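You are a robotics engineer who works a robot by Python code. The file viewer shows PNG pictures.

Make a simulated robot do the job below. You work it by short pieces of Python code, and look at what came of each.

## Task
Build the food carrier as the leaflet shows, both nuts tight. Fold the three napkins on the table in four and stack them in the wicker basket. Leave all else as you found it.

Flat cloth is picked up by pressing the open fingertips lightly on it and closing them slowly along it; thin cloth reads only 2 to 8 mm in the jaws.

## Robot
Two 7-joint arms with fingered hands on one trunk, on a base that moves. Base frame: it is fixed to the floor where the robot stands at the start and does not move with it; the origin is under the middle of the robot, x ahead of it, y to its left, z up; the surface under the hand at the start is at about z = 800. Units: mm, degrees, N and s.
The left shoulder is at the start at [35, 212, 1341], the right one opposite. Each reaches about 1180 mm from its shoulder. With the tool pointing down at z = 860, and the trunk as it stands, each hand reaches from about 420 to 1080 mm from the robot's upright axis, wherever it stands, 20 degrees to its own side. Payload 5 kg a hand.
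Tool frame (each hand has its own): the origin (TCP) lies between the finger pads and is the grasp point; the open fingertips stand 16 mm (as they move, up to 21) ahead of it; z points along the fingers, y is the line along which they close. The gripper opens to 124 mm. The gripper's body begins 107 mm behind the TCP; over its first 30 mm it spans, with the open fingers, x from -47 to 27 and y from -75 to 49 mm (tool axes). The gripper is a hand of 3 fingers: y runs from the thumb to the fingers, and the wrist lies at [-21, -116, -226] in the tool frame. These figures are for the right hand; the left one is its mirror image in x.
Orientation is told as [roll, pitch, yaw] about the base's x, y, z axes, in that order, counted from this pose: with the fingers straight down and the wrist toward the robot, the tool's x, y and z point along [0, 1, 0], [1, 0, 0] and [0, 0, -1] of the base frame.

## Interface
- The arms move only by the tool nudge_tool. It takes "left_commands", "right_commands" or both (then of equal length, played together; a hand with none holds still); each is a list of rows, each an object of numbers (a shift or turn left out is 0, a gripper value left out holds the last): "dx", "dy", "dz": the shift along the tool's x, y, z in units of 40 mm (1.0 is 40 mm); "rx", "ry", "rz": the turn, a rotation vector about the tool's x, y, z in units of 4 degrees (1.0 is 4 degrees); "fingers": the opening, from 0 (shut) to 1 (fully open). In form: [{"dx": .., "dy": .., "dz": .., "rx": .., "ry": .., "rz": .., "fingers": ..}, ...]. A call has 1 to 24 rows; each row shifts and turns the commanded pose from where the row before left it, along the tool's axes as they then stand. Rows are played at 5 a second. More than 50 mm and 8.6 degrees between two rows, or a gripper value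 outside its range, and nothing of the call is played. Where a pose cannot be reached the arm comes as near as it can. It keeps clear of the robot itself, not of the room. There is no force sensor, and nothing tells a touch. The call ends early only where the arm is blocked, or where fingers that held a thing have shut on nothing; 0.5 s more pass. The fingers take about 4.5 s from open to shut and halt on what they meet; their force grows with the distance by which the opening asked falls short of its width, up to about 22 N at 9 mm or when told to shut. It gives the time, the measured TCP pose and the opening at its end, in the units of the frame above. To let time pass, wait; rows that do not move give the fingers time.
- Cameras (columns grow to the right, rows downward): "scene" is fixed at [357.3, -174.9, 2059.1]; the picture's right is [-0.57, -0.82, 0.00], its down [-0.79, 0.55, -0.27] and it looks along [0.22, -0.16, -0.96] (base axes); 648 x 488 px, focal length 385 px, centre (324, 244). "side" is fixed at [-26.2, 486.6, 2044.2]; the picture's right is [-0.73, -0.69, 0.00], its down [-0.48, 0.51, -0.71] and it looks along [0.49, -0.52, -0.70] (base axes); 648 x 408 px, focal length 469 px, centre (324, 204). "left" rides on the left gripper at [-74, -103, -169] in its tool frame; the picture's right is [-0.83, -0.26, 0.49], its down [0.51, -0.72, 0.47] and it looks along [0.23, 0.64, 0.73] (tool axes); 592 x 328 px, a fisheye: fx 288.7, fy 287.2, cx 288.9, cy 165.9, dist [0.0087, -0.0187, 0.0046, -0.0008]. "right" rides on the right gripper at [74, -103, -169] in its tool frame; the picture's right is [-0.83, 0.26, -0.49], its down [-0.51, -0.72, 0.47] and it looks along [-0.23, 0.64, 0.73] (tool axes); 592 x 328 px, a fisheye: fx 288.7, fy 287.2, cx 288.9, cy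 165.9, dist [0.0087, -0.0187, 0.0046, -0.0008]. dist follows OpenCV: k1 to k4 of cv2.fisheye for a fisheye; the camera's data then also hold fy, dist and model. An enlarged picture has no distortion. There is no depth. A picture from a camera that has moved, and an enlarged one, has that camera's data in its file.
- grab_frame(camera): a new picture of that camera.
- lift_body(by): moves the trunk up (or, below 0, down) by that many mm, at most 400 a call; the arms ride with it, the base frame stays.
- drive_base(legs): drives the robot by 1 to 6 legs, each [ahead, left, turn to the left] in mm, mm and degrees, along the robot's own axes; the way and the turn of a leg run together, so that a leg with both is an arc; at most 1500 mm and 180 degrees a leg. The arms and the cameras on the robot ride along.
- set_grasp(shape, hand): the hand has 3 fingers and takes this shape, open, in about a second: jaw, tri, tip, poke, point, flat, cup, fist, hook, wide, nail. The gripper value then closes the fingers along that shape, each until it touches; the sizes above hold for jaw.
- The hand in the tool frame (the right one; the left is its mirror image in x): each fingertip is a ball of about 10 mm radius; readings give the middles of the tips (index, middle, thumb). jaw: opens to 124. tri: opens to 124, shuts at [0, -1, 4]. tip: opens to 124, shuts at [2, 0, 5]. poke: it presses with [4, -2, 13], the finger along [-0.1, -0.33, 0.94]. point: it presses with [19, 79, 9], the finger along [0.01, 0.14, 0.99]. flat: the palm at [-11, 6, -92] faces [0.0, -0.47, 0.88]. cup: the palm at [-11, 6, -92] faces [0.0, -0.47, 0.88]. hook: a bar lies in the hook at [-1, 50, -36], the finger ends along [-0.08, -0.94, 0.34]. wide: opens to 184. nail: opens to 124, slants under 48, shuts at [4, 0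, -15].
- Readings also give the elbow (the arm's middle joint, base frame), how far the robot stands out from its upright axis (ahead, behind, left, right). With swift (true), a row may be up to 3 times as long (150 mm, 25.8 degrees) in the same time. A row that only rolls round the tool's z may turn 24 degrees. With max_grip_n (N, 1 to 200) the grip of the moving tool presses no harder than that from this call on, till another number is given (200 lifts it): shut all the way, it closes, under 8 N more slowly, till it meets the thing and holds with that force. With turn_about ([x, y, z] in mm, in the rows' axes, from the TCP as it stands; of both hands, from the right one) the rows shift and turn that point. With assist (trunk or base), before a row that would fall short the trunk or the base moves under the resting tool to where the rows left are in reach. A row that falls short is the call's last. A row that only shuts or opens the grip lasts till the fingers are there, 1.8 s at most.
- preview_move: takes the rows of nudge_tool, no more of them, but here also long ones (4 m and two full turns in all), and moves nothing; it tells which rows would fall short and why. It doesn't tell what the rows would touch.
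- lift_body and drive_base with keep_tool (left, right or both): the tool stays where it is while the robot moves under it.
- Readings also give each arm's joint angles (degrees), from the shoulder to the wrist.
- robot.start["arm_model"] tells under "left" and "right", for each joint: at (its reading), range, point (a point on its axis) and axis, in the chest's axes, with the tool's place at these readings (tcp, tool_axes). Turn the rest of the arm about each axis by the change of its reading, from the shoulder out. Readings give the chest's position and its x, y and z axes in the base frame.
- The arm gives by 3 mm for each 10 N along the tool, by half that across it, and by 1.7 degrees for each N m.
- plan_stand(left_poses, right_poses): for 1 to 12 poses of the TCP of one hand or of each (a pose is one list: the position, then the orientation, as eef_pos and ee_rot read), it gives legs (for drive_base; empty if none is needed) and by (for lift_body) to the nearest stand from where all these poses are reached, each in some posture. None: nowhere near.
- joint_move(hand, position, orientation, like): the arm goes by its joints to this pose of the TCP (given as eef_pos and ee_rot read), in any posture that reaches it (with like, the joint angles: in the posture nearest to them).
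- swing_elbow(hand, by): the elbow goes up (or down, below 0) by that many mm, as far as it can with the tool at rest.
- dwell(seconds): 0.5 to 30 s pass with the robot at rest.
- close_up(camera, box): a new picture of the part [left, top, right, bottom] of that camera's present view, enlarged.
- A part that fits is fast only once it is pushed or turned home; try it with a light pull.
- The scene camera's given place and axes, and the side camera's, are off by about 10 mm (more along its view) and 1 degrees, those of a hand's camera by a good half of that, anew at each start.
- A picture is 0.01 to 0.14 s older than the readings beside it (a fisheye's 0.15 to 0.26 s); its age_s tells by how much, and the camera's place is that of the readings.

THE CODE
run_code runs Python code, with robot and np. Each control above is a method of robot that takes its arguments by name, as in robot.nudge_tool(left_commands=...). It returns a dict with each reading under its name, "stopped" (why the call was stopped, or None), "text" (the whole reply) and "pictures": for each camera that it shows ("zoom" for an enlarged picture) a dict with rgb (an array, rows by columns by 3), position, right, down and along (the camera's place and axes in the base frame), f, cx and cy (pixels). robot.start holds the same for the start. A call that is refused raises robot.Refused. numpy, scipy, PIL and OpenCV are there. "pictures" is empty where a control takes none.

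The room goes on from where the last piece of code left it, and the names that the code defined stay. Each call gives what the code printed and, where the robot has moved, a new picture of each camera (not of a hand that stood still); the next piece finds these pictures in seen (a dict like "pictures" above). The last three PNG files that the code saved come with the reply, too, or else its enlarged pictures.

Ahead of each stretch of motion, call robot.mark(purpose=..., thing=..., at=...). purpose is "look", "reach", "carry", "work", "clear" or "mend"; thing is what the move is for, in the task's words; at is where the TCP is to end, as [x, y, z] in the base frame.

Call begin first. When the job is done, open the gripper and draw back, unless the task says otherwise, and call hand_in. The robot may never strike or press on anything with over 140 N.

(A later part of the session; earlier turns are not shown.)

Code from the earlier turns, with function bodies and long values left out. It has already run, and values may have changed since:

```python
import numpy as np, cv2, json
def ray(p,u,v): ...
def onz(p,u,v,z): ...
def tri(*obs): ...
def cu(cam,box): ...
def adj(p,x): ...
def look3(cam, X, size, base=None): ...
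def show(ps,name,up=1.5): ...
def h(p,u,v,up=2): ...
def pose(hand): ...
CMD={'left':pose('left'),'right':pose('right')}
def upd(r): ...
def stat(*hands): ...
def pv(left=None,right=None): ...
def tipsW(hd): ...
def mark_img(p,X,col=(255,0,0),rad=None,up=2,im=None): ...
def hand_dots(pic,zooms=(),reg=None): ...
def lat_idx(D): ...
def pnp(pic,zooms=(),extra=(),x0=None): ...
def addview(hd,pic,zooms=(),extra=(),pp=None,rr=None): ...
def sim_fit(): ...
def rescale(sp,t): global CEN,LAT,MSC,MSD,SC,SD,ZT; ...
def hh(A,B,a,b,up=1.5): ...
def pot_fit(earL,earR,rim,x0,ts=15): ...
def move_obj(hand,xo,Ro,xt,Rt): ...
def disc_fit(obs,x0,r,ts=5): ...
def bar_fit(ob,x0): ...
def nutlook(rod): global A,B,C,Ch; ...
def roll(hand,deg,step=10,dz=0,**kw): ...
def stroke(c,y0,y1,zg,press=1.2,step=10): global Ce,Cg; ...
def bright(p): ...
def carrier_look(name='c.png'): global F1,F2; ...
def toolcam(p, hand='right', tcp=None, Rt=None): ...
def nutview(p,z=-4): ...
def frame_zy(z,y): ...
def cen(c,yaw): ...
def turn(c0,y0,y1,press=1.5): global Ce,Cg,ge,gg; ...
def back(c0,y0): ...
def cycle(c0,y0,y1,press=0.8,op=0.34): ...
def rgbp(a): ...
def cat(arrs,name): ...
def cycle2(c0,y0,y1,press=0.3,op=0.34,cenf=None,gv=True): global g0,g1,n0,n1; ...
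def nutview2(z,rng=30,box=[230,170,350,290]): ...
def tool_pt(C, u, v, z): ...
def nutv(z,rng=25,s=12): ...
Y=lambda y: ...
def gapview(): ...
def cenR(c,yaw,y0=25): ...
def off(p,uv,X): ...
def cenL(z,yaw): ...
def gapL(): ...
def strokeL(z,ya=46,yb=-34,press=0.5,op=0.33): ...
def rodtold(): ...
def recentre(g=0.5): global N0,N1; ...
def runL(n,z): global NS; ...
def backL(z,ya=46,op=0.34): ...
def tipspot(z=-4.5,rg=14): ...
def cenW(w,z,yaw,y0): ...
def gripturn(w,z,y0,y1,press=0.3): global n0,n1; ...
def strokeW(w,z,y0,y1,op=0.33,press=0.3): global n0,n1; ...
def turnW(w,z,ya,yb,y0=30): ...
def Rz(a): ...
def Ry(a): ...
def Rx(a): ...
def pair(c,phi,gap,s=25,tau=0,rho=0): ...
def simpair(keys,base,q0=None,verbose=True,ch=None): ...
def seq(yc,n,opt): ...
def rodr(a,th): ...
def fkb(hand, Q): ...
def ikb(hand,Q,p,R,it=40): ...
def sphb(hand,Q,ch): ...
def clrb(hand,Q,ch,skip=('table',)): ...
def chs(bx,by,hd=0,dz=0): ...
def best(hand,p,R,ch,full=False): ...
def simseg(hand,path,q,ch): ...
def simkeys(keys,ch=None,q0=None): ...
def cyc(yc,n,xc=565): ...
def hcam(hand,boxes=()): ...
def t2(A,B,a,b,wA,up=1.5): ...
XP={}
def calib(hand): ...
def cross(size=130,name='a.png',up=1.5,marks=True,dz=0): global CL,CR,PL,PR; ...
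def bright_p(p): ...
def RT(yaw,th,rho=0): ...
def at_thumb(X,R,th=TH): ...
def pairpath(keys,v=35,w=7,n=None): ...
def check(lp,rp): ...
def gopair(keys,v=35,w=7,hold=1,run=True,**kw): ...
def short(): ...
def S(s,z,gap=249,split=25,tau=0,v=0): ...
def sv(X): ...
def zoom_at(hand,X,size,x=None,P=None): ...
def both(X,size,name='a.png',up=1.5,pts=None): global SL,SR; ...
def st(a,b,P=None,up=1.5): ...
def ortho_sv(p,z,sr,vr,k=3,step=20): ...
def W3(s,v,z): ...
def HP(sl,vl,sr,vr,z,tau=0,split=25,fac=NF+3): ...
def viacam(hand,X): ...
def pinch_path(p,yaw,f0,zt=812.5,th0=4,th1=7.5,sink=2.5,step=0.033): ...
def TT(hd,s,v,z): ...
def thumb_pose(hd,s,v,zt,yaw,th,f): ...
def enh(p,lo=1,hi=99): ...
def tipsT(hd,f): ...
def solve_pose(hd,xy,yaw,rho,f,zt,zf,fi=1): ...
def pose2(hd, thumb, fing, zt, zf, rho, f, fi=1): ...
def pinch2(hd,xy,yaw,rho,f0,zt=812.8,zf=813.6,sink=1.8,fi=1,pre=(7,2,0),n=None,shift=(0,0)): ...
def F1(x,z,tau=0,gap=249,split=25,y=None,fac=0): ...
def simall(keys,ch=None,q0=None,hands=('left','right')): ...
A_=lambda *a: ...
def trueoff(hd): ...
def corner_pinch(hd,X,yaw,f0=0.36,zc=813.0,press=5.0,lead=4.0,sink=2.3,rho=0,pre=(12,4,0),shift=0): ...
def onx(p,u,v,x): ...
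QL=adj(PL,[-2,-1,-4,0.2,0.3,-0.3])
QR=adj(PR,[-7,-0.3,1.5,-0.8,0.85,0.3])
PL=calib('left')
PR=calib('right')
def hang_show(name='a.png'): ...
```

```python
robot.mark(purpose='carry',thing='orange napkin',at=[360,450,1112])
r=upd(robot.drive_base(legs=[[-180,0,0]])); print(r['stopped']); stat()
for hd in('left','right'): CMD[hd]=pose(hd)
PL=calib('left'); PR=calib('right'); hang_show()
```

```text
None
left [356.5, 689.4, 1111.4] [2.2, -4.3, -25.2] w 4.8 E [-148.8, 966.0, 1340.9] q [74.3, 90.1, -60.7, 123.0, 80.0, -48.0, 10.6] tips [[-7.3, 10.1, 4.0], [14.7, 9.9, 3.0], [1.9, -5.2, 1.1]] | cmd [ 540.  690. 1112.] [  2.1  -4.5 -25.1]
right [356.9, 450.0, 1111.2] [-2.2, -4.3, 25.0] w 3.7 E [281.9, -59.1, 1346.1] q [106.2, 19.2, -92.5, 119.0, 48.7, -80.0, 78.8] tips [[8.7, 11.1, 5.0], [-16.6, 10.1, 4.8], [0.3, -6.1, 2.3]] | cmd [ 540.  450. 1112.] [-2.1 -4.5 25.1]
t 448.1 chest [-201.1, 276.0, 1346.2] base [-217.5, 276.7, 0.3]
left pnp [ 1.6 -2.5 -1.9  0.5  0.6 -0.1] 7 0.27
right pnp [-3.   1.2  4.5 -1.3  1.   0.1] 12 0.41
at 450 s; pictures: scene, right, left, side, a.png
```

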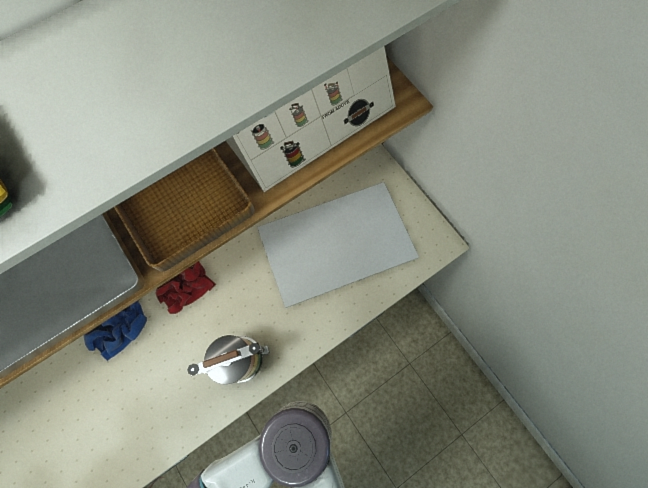

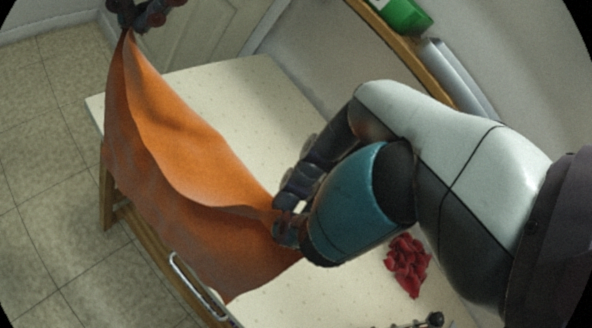

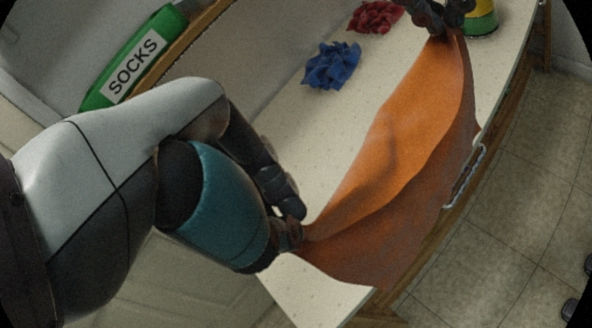

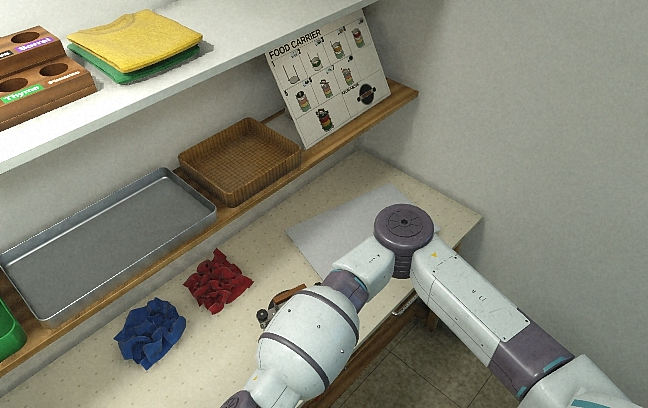

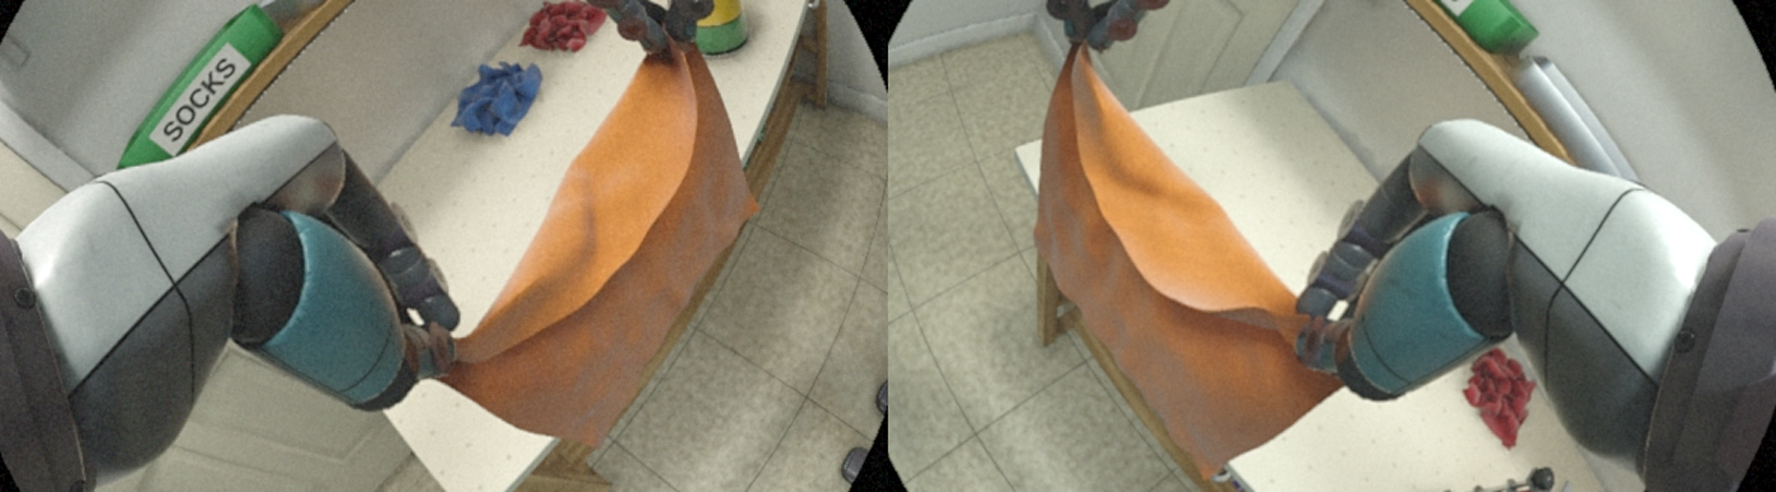

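```python
SLp=seen['left']; SRp=seen['right']
PL=calib('left'); PR=calib('right')
A=zoom_at('left',[370,380,760],330,XP['left']); B=zoom_at('right',[370,380,760],330,XP['right']); z=look3('side',[370,0,780],500)
show([bright_p(A),bright_p(B),bright_p(z)],'a.png',1.0)
for uv in [(770,120),(795,50),(540,455),(515,485)]: print(onz(*h(PL,*uv,1.5),800).round(1))
for uv in [(1017,149),(1030,175),(1240,480)]: print(onz(*h(PR,uv[0]-888,uv[1],1.5),800).round(1))
print(tri((adj(SLp,XP['left']),484,147),(adj(SRp,XP['right']),222,320)), tri((adj(SLp,XP['left']),444,207),(adj(SRp,XP['right']),171,257)))
```

```text
left pnp [ 2.3 -0.4 -1.6  0.3  0.7  0.1] 5 0.29
right pnp [-2.5 -0.2  4.3 -1.2  1.   0.2] 13 0.34
[363.9 207.7 800. ]
[367.4  25.9 800. ]
[375.2 741.8 800. ]
[372.5 786.  800. ]
[381.5 849.6 800. ]
[381.2 801.  800. ]
[373.  347.2 800. ]
(array([382.07, 342.07, 713.46]), [0.4, 0.4]) (array([390.12, 501.92, 704.63]), [1.7, 1.7])
at 451 s; pictures: a.png
```

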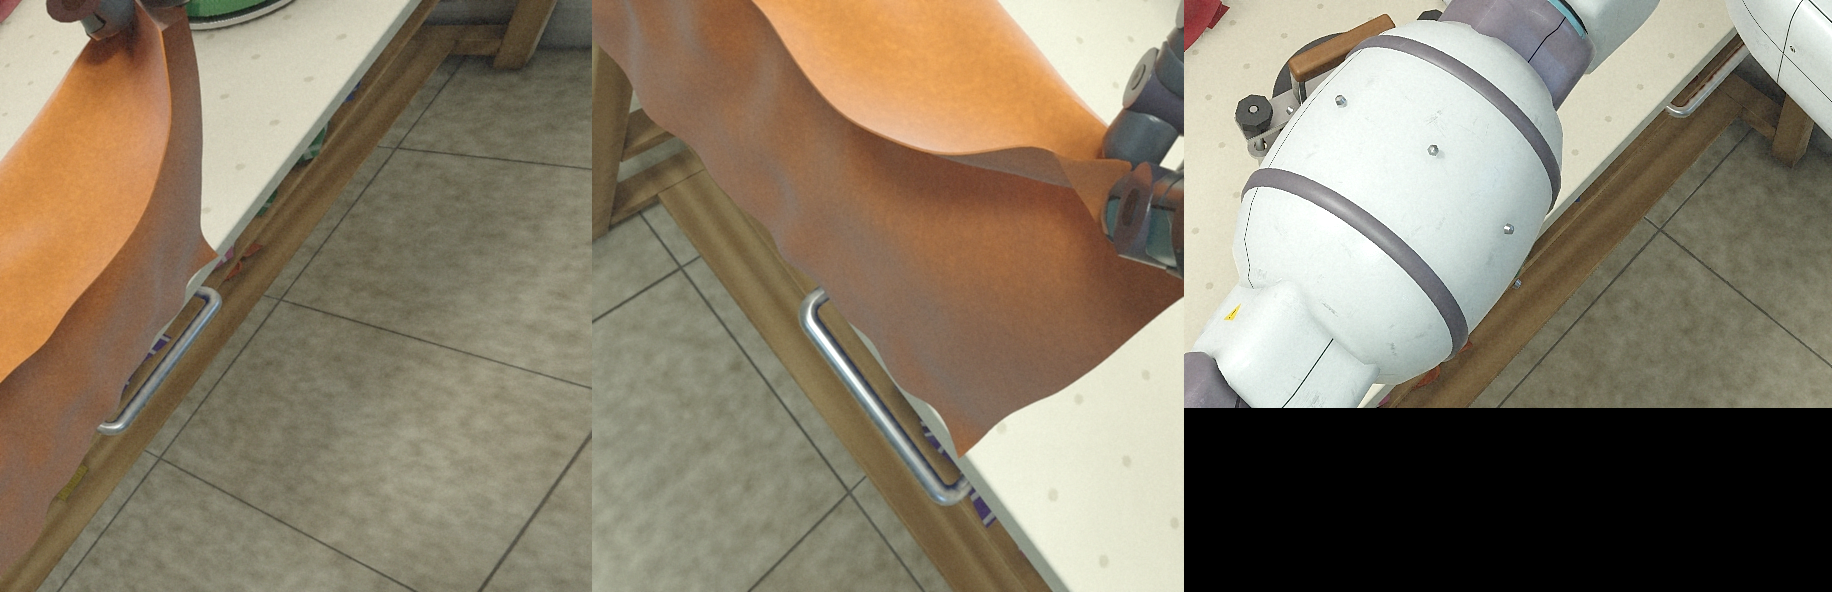

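```python
yc=582
robot.mark(purpose='work',thing='orange napkin',at=[516,462,941])
G=243
gopair([F1(350,1075,5,gap=G),F1(358,1037,5,gap=G),F1(426,1025,5,gap=G),F1(471,1000,9,gap=G),F1(516,941,18,gap=G)],v=22)
PL=calib('left'); PR=calib('right'); hang_show()
```

```text
rows 14
L err   0 clr  212 shelf   @11/14 mg  21 j4 q [64, 73, -66, 100, 58, -24, 11] E [-42, 935, 1237]
R err   0 clr  158 carrier @13/14 mg  25 j4 q [94, 15, -103, 97, 21, -62, 78] E [279, -29, 1241]
l [515.3, 703.1, 940.8] [7.6, -16.0, -26.3] w 4.8 E [ -41.  934. 1237.] tips [[-7.3, 10.1, 4.0], [14.7, 9.9, 3.0], [1.9, -5.2, 1.1]] | cmd [516.  703.5 941. ]
r [515.3, 460.3, 940.7] [-7.5, -16.3, 26.0] w 3.7 E [ 277.  -30. 1239.] tips [[8.7, 11.1, 5.0], [-16.4, 9.2, 3.8], [0.3, -6.1, 2.3]] | cmd [516.  460.5 941. ]
t 454.7
left pnp [-2.8 -2.3 -2.6  0.4  0.3 -0.1] 19 0.48
right pnp [-8.9 -2.2  1.7 -0.9  0.7  0.1] 20 0.37
at 455 s; pictures: scene, right, left, side, a.png
```

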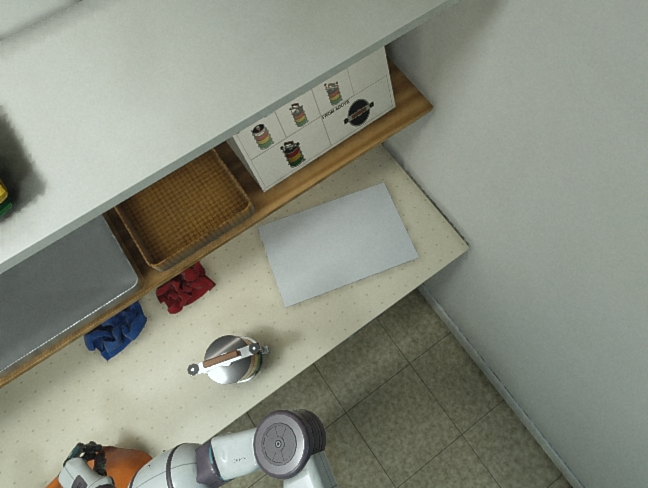

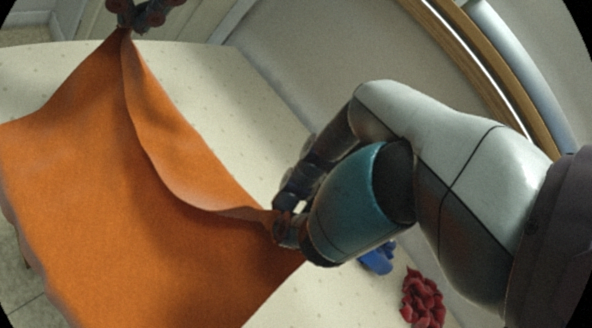

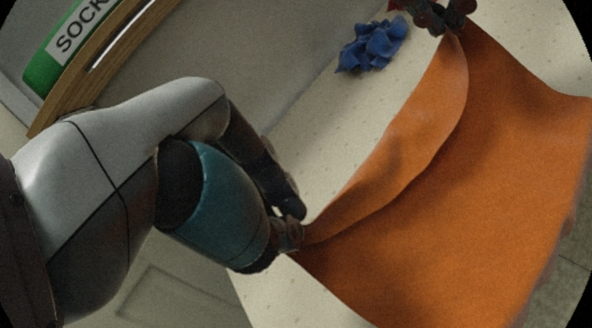

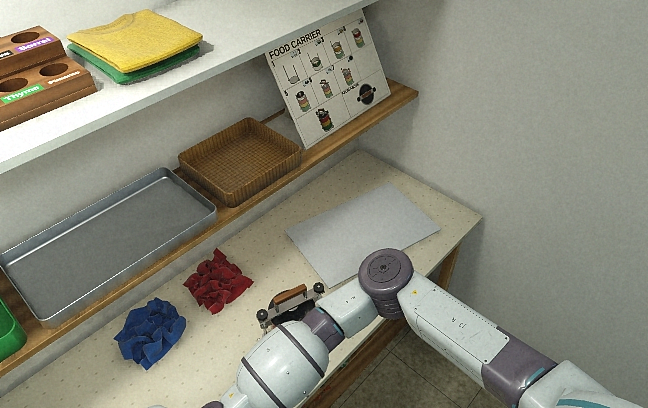

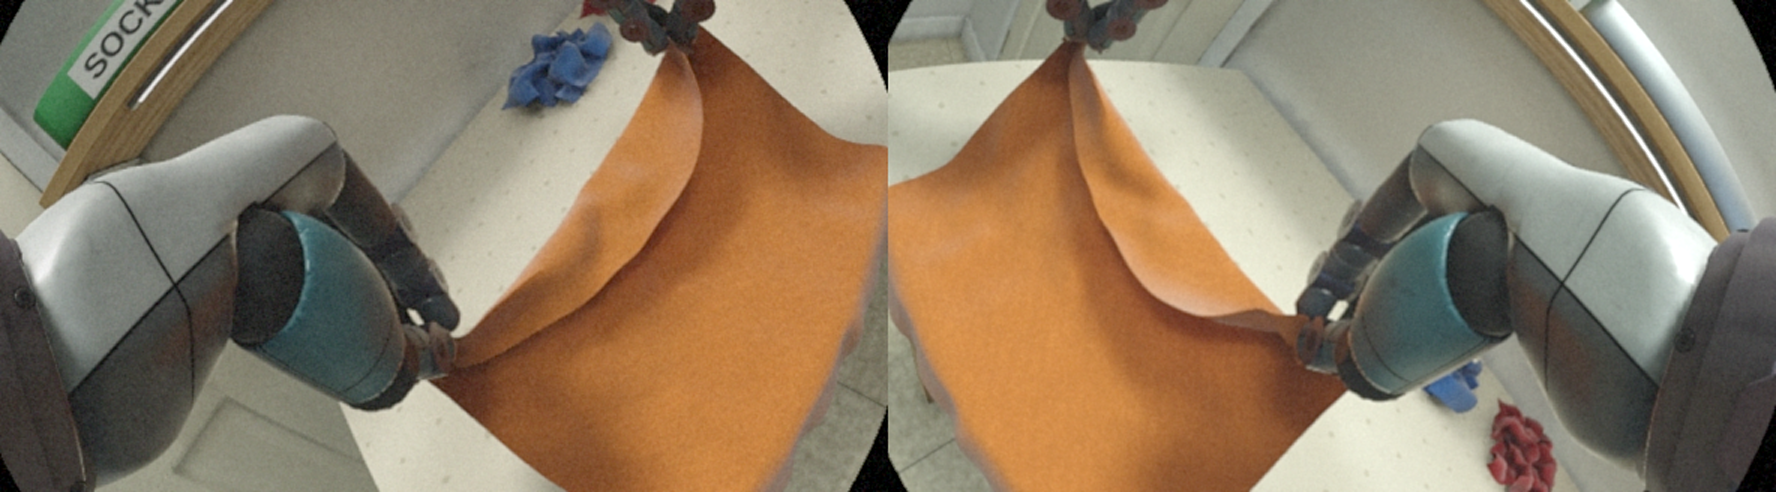

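```python
both([372,560,790],300,up=1.5,pts=[[376,y,800] for y in range(380,740,20)])
```

```text
at 455 s; pictures: a.png
```

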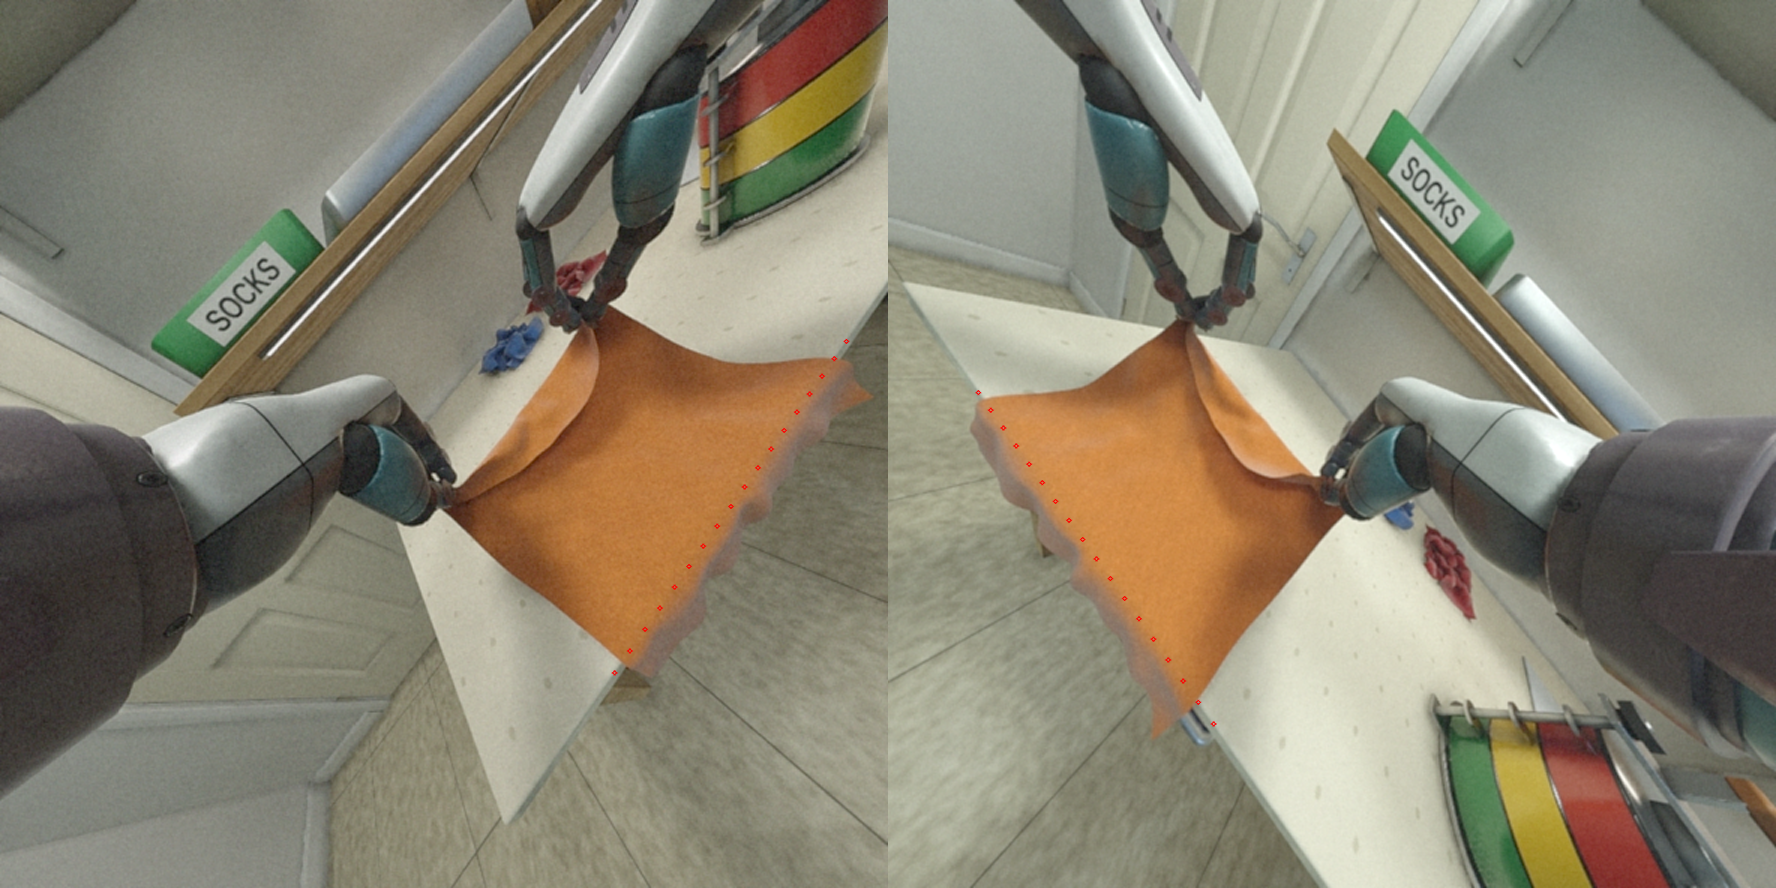

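```python
for a,b in [((651,678),(970,430)),((873,397),(1151,742)),((705,615),(1003,497)),((768,513),(1072,583)),((826,433),(1128,672))]: st(a,b)
for uv in [(600,692),(560,750),(520,808),(860,322),(880,298)]: print('edge L',onz(*h(SL,*uv,1.5),800).round(1))
for uv in [(915,300),(945,345),(970,382),(1215,722),(1260,790),(1310,870)]: print('edge R',onz(*h(SR,uv[0]-888,uv[1],1.5),800).round(1))
```

```text
[364.5 706.7 766.5] sv [-161.7   99.3  766.5] [0.4, 0.4]
[352.7 397.1 751.4] sv [ -93.  -202.9  751.4] [0.5, 0.5]
[360.5 639.6 754.9] sv [-148.2   33.4  754.9] [0.3, 0.3]
[362.9 539.1 764.2] sv [-119.8  -63.1  764.2] [0.2, 0.2]
[361.  451.4 765.1] sv [ -99.  -148.2  765.1] [0.3, 0.3]
edge L [376.2 737.8 800. ]
edge L [375.9 788.1 800. ]
edge L [375.7 836.3 800. ]
edge L [375.6 358.  800. ]
edge L [374.2 330.1 800. ]
edge R [377.2 829.6 800. ]
edge R [376.3 774.9 800. ]
edge R [375.7 731.6 800. ]
edge R [377.1 379.4 800. ]
edge R [375.8 320.4 800. ]
edge R [373.2 257.6 800. ]
at 455 s; pictures: none, as the robot has not moved
```

```python
robot.mark(purpose='work',thing='orange napkin',at=[570,462,908])
gopair([F1(570,908,20,gap=G)],v=12)
PL=calib('left'); PR=calib('right')
both([372,560,790],300,up=1.5,pts=[[376,y,800] for y in range(380,740,20)])
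```

```text
rows 7
L err   0 clr  187 shelf   @6/7 mg  44 j4 q [65, 66, -68, 91, 61, -21, 6] E [-1, 910, 1206]
R err   0 clr  125 carrier @6/7 mg  36 j2 q [92, 13, -103, 87, 18, -56, 77] E [276, -11, 1222]
l [569.4, 703.3, 908.2] [8.6, -17.8, -26.6] w 4.8 E [  -1.  910. 1206.] tips [[-7.3, 10.1, 4.0], [14.7, 9.9, 3.0], [1.9, -5.2, 1.1]] | cmd [570.  703.5 908. ]
r [569.2, 460.3, 907.1] [-8.6, -17.9, 26.2] w 3.7 E [ 276.  -10. 1222.] tips [[8.7, 11.1, 5.0], [-16.4, 9.2, 3.8], [0.3, -6.1, 2.3]] | cmd [570.  460.5 908. ]
t 456.8
left pnp [-2.8 -1.5 -3.4  0.4  0.3 -0.1] 20 0.47
right pnp [-9.8 -2.  -0.3 -0.8  0.5  0.1] 19 0.66
at 457 s; pictures: scene, right, left, side, a.png
```

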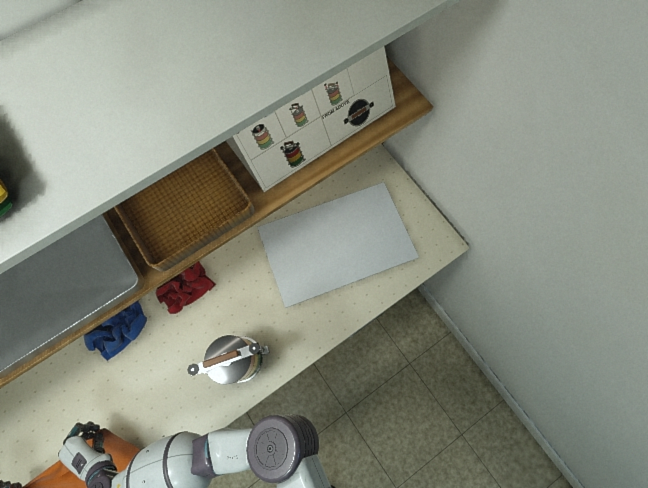

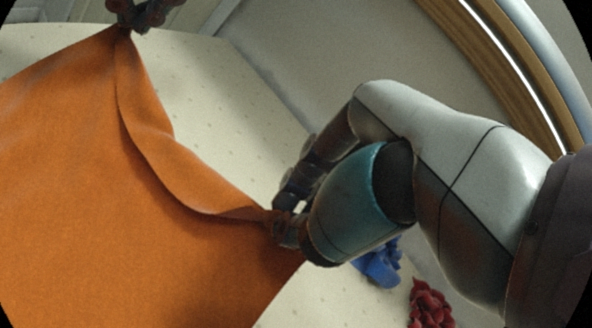

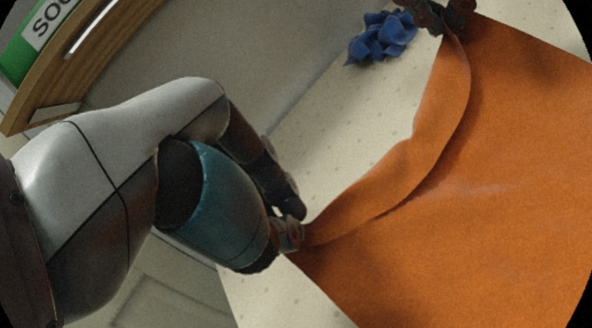

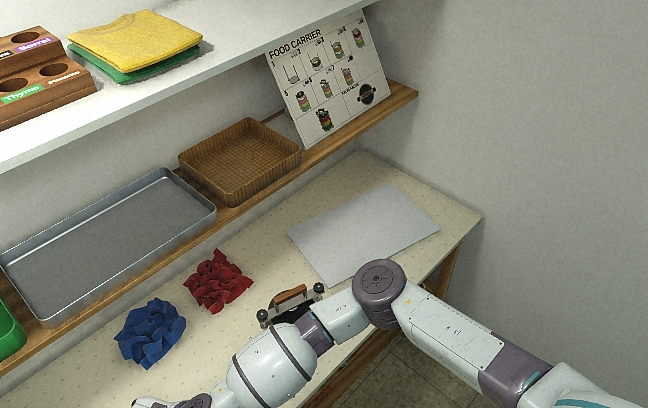

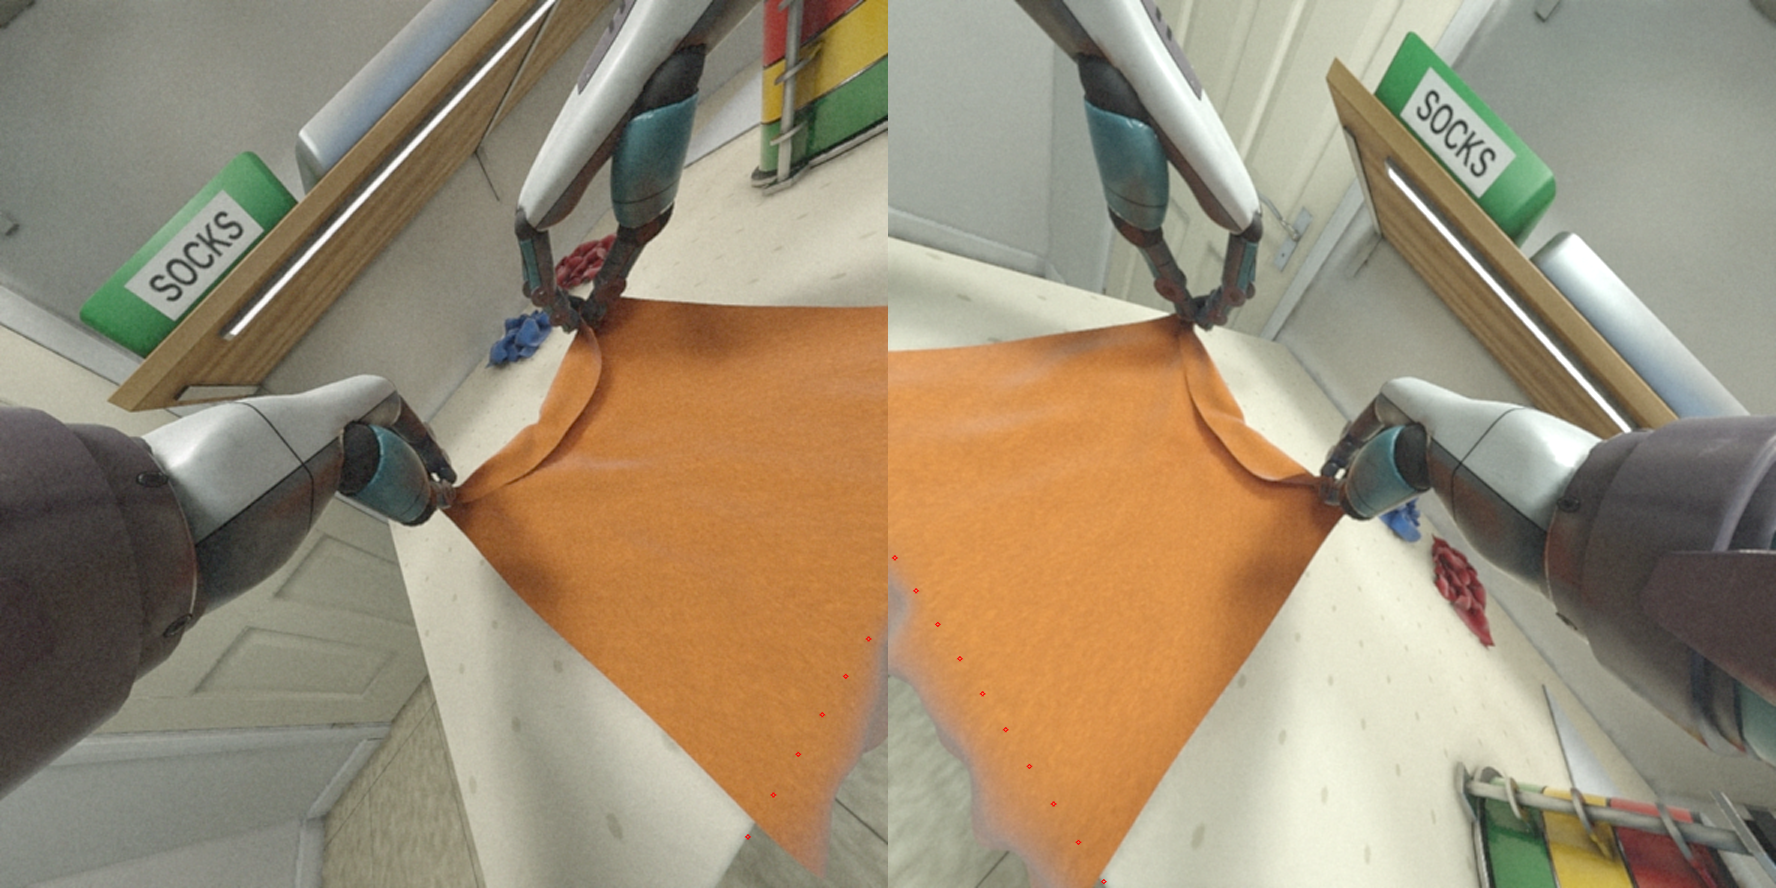

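```python
def ony(p,u,v,y):
    o,d=ray(p,u,v); return o+d*(y-o[1])/d[1]
print(onz(*h(SL,755,822,1.5),801).round(1),[ony(*h(SL,821,877,1.5),y).round(1) for y in(705,708,711)])
for uv in [(890,672),(940,725),(975,775),(975,840)]: print([onx(*h(SR,uv[0]-888,uv[1],1.5),x).round().tolist() for x in(352,358,364)])
z=look3('scene',[380,470,800],260); B=adj(cu('right',[0,128,200,328]),XP['right']); A=adj(cu('left',[392,128,592,328]),XP['left'])
E=np.array([[376,y,800] for y in range(380,740,20)],float)
show([mark_img(bright_p(p),E,up=1) for p in (A,B,z)],'a.png',1)
```

```text
[376.2 713.4 801. ] [array([367.6, 705. , 833.3]), array([364.7, 708. , 810.8]), array([361.9, 711. , 788.3])]
[[352.0, 557.0, 677.0], [358.0, 543.0, 740.0], [364.0, 530.0, 803.0]]
[[352.0, 513.0, 633.0], [358.0, 507.0, 704.0], [364.0, 501.0, 774.0]]
[[352.0, 467.0, 622.0], [358.0, 469.0, 695.0], [364.0, 472.0, 767.0]]
[[352.0, 443.0, 714.0], [358.0, 450.0, 770.0], [364.0, 457.0, 826.0]]
at 457 s; pictures: a.png
```

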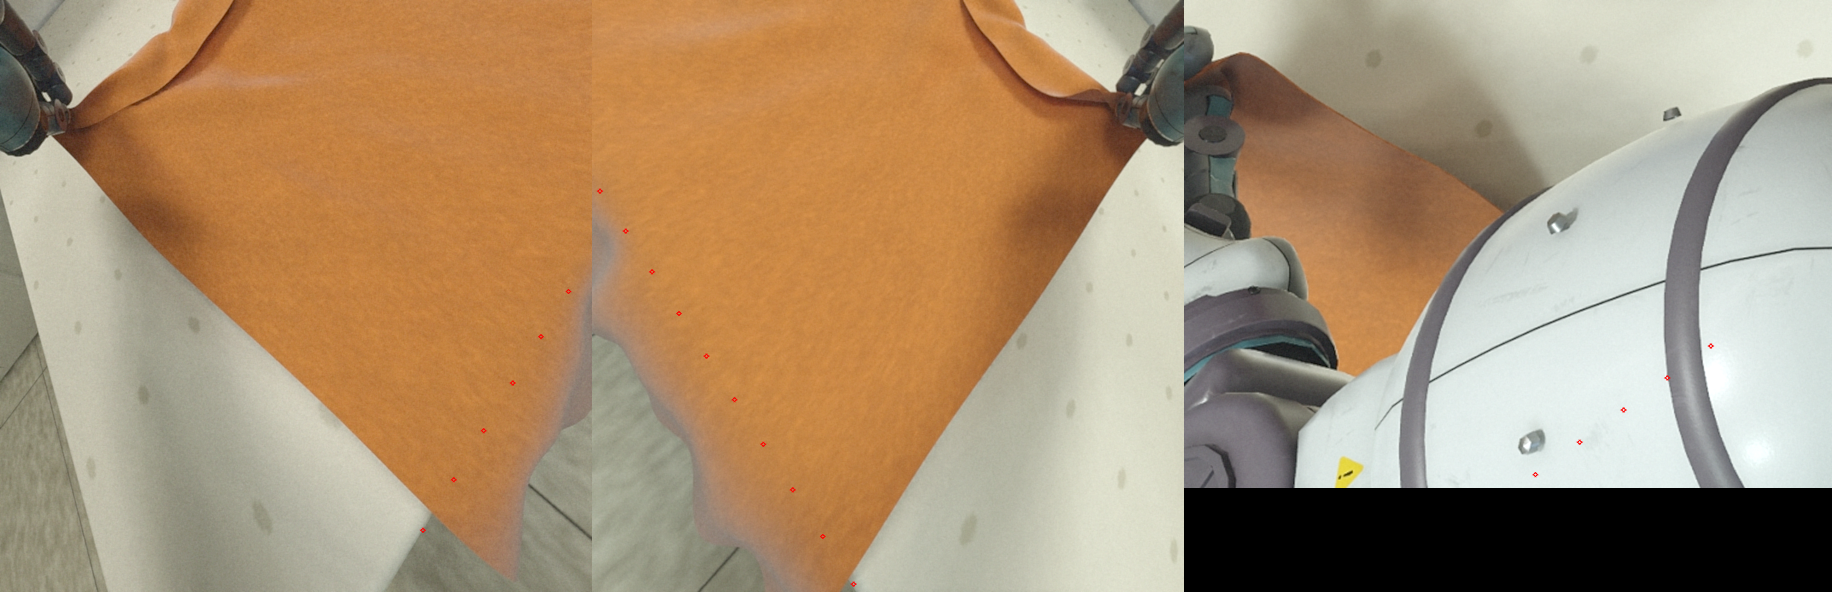

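```python
def F2(xl,xr,z,tau,dy=0,gap=None):
    a,b=F1(0,z,tau,gap=gap or G); return (a[0]+[xl,dy,0],a[1]),(b[0]+[xr,dy,0],b[1])
robot.mark(purpose='work',thing='orange napkin',at=[470,462,915])
gopair([F2(573,581,907,20),F2(540,546,900,17),F2(480,484,905,10)],v=20)
PL=calib('left'); PR=calib('right')
both([372,560,790],300,up=1.5,pts=[[376,y,800] for y in range(380,740,20)])
```

```text
rows 7
L err   0 clr  185 shelf   @0/7 mg  43 j4 q [64, 73, -68, 101, 65, -29, 8] E [-45, 935, 1237]
R err   0 clr  124 carrier @0/7 mg  35 j2 q [92, 15, -103, 96, 28, -61, 77] E [275, -28, 1229]
l [480.1, 703.0, 905.2] [4.3, -9.0, -25.3] w 4.8 E [ -46.  936. 1236.] tips [[-7.3, 10.1, 4.0], [14.7, 9.9, 3.0], [1.9, -5.2, 1.1]] | cmd [480.  703.5 905. ]
r [484.0, 460.6, 904.6] [-4.2, -9.0, 25.3] w 3.7 E [ 275.  -28. 1228.] tips [[8.7, 11.1, 5.0], [-16.4, 9.2, 3.8], [0.3, -6.1, 2.3]] | cmd [484.  460.5 905. ]
t 459.3
left pnp [-1.1  1.  -4.9  0.   0.4 -0.4] 27 0.48
right pnp [-8.5 -0.8  1.3 -1.   0.7  0.2] 36 0.66
at 460 s; pictures: scene, right, left, side, a.png
```

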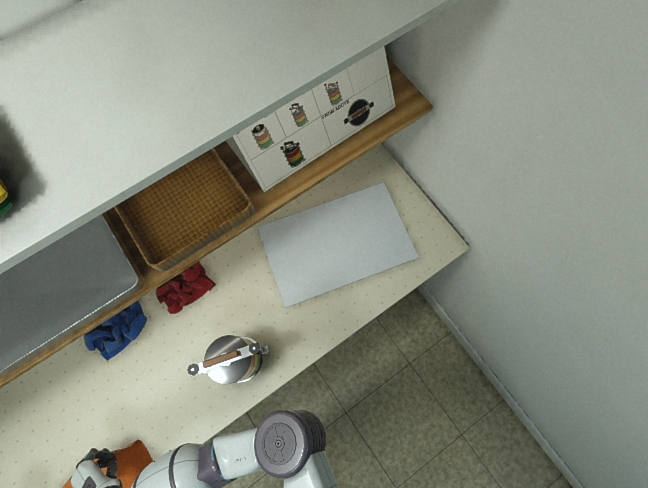

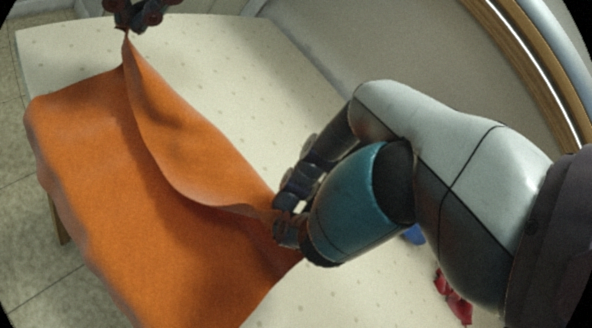

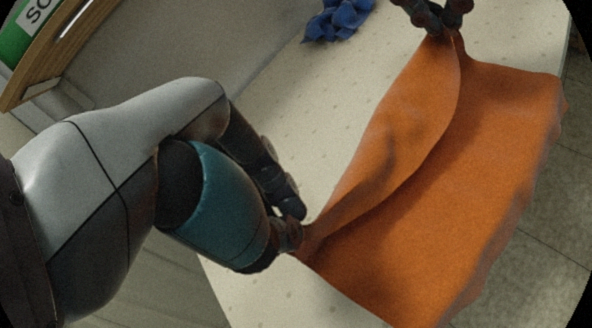

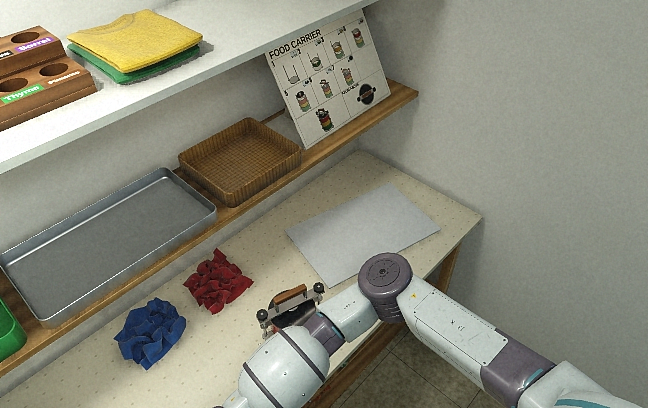

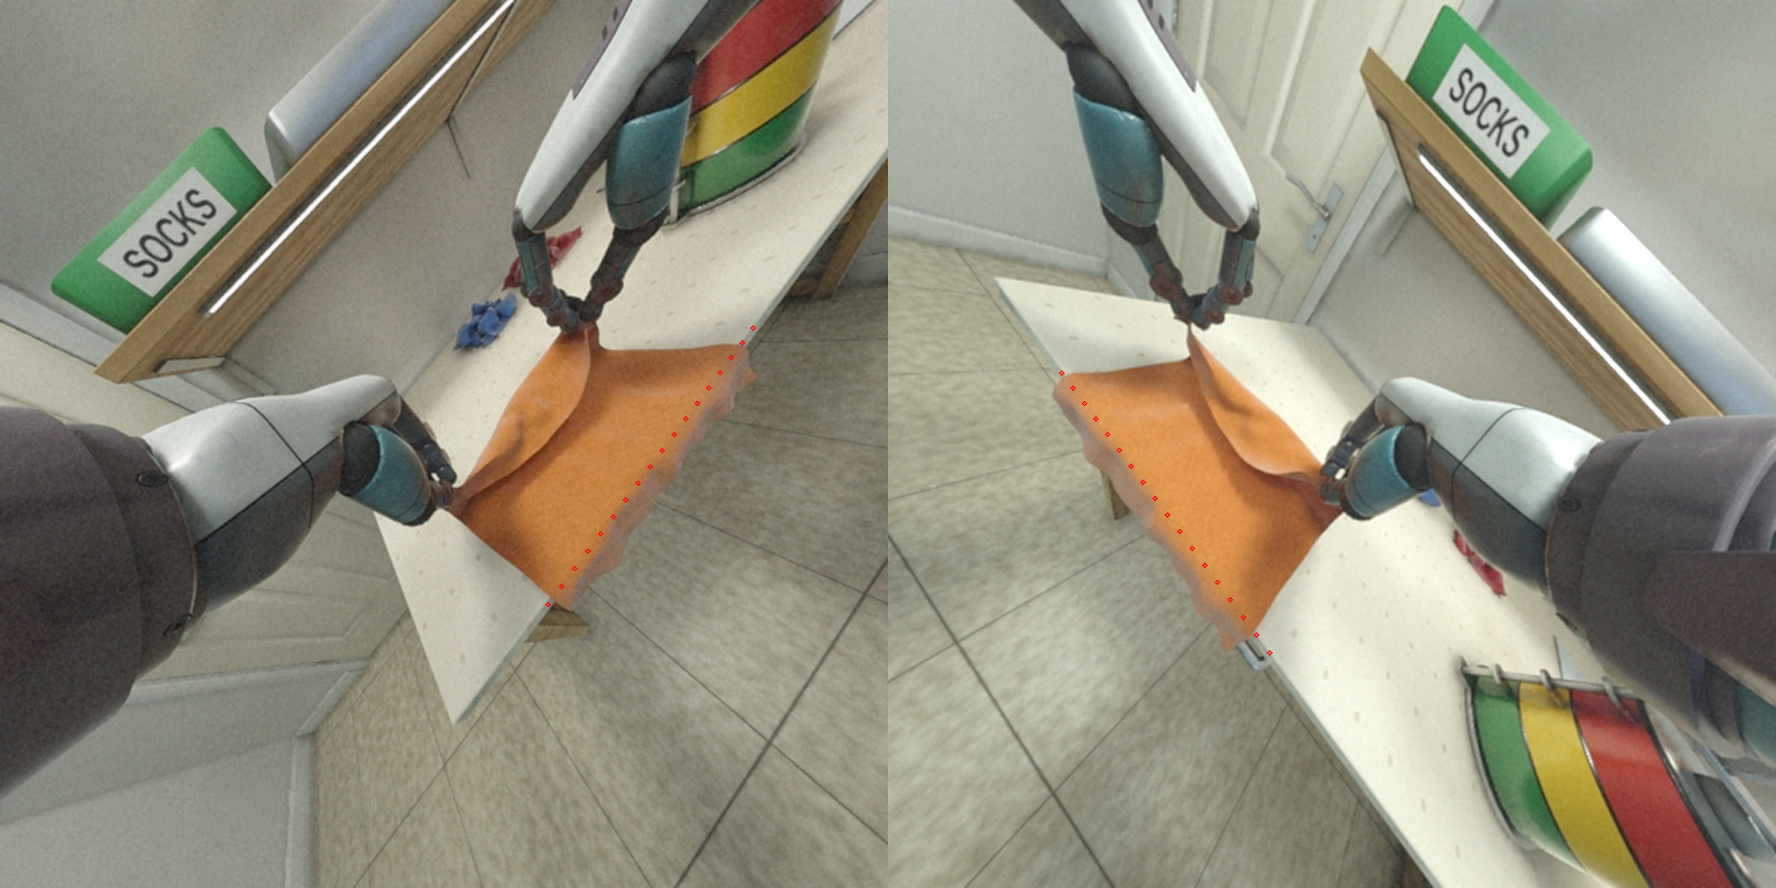

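```python
for a,b in [((572,611),(1052,393)),((756,378),(1228,652)),((622,560),(1086,458))]: st(a,b)
both([365,555,785],190,up=1.5,pts=[[376,y,800] for y in range(380,740,20)])
```

```text
[363.6 711.  782.5] sv [-163.7  103.1  782.5] [0.6, 0.6]
[359.6 396.3 749.8] sv [ -86.1 -201.9  749.8] [0.7, 0.7]
[359.1 643.9 758.9] sv [-150.7   37.2  758.9] [0.1, 0.1]
at 460 s; pictures: a.png
```

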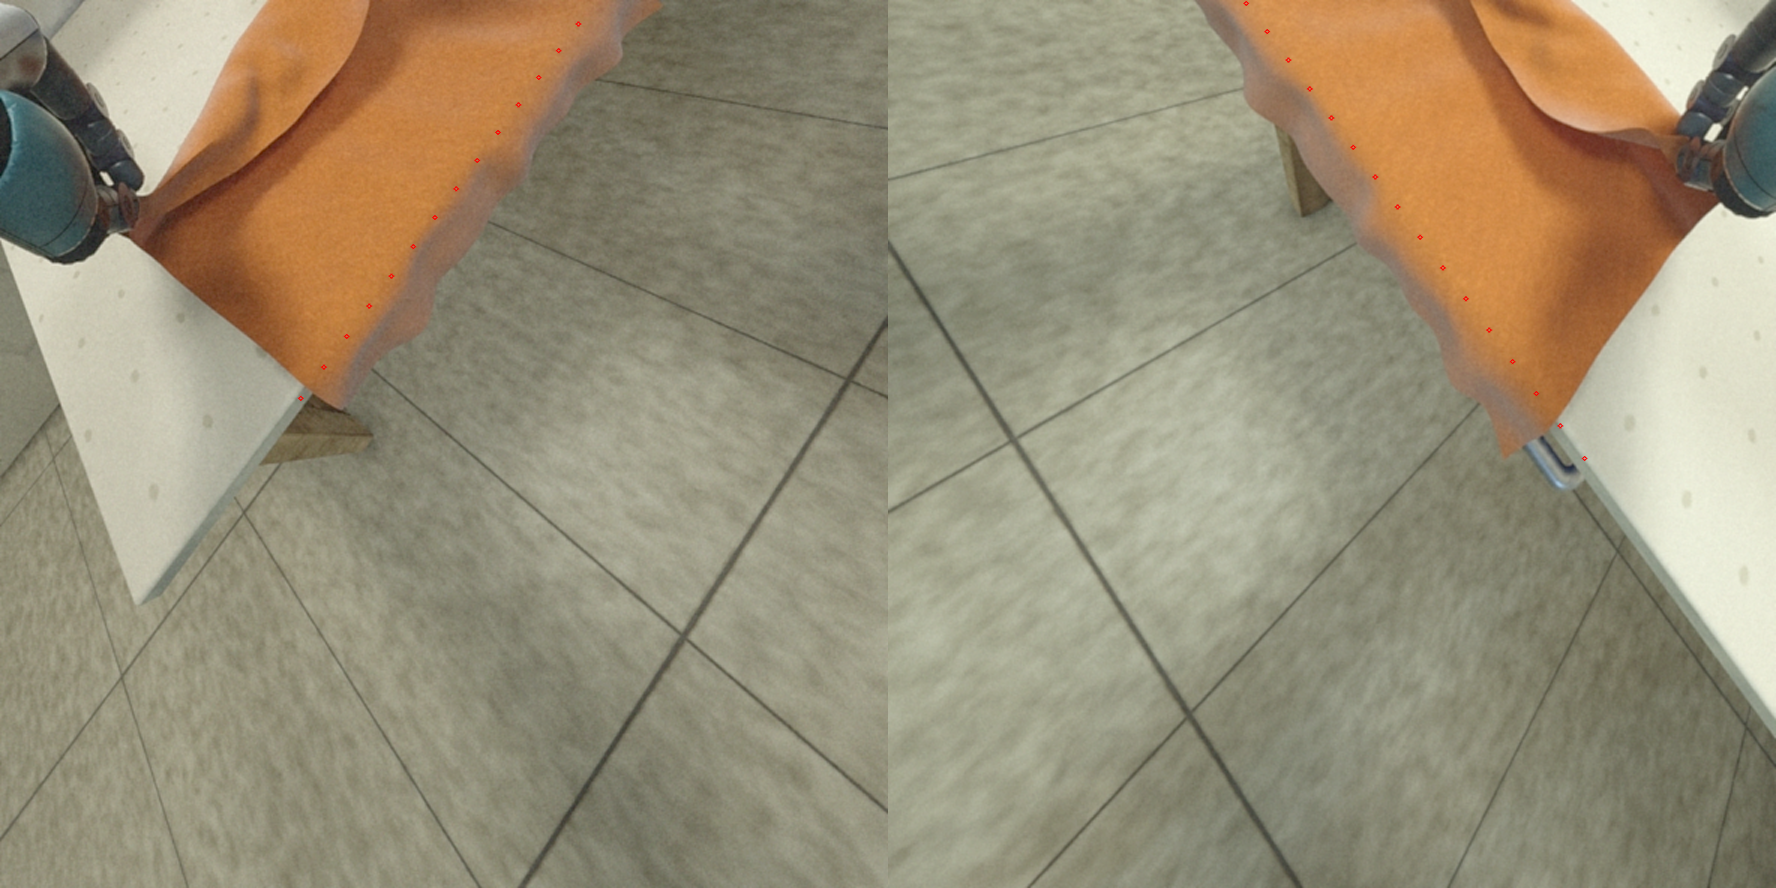

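```python
for a,b in [((524,178),(1358,243)),((620,65),(1455,382)),((425,330),(1250,105)),((343,408),(1185,-10)),((660,8),(1504,458))]: st(a,b)
print(onz(*h(SL,300,385,1.5),801).round(1),onz(*h(SR,1557-888,418,1.5),801).round(1),onz(*h(SL,140,603,1.5),800).round(1), ony(*h(SL,160,590,1.5),862).round(1))
```

```text
[361.5 541.7 760.3] sv [-121.9  -61.   760.3] [0.4, 0.4]
[359.  447.6 754.6] sv [ -99.9 -152.5  754.6] [1.2, 1.2]
[359.7 647.9 749.5] sv [-151.1   41.2  749.5] [0.4, 0.4]
[363.1 710.4 779.2] sv [-164.   102.5  779.2] [0.6, 0.6]
[358.5 398.6 751.6] sv [ -87.7 -199.9  751.6] [0.0, 0.0]
[379.  715.4 801. ] [376.6 403.8 801. ] [378.5 849.3 800. ] [383.4 862.  759.6]
at 460 s; pictures: none, as the robot has not moved
```

```python
robot.mark(purpose='work',thing='orange napkin',at=[392,452,850])
gopair([F2(436,428,882,6,dy=-4),F2(404,392,856,4,dy=-8)],v=16)
PL=calib('left'); PR=calib('right')
both([372,560,800],260,up=1.5,pts=[[376,y,800] for y in range(380,740,20)])
```

```text
rows 8
L err   0 clr  251 shelf   @0/8 mg  37 j4 q [59, 76, -70, 106, 61, -29, 13] E [-74, 945, 1244]
R err   0 clr  151 carrier @0/8 mg  38 j2 q [88, 17, -105, 104, 27, -66, 81] E [264, -42, 1195]
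l [403.6, 695.0, 856.4] [1.6, -3.4, -25.0] w 4.8 E [ -73.  945. 1247.] tips [[-7.3, 10.1, 4.0], [14.7, 9.9, 3.0], [1.9, -5.2, 1.1]] | cmd [404.  695.5 856. ]
r [391.9, 452.8, 856.0] [-1.8, -3.5, 24.9] w 3.7 E [ 263.  -40. 1197.] tips [[8.7, 11.1, 5.0], [-16.4, 9.2, 3.8], [0.3, -6.1, 2.3]] | cmd [392.  452.5 856. ]
t 461.9
left pnp [-3.  -0.8 -3.1  0.3  0.3 -0.3] 18 0.3
right pnp [-7.6 -1.6  2.1 -1.   0.7  0.3] 23 0.39
at 462 s; pictures: scene, right, left, side, a.png
```

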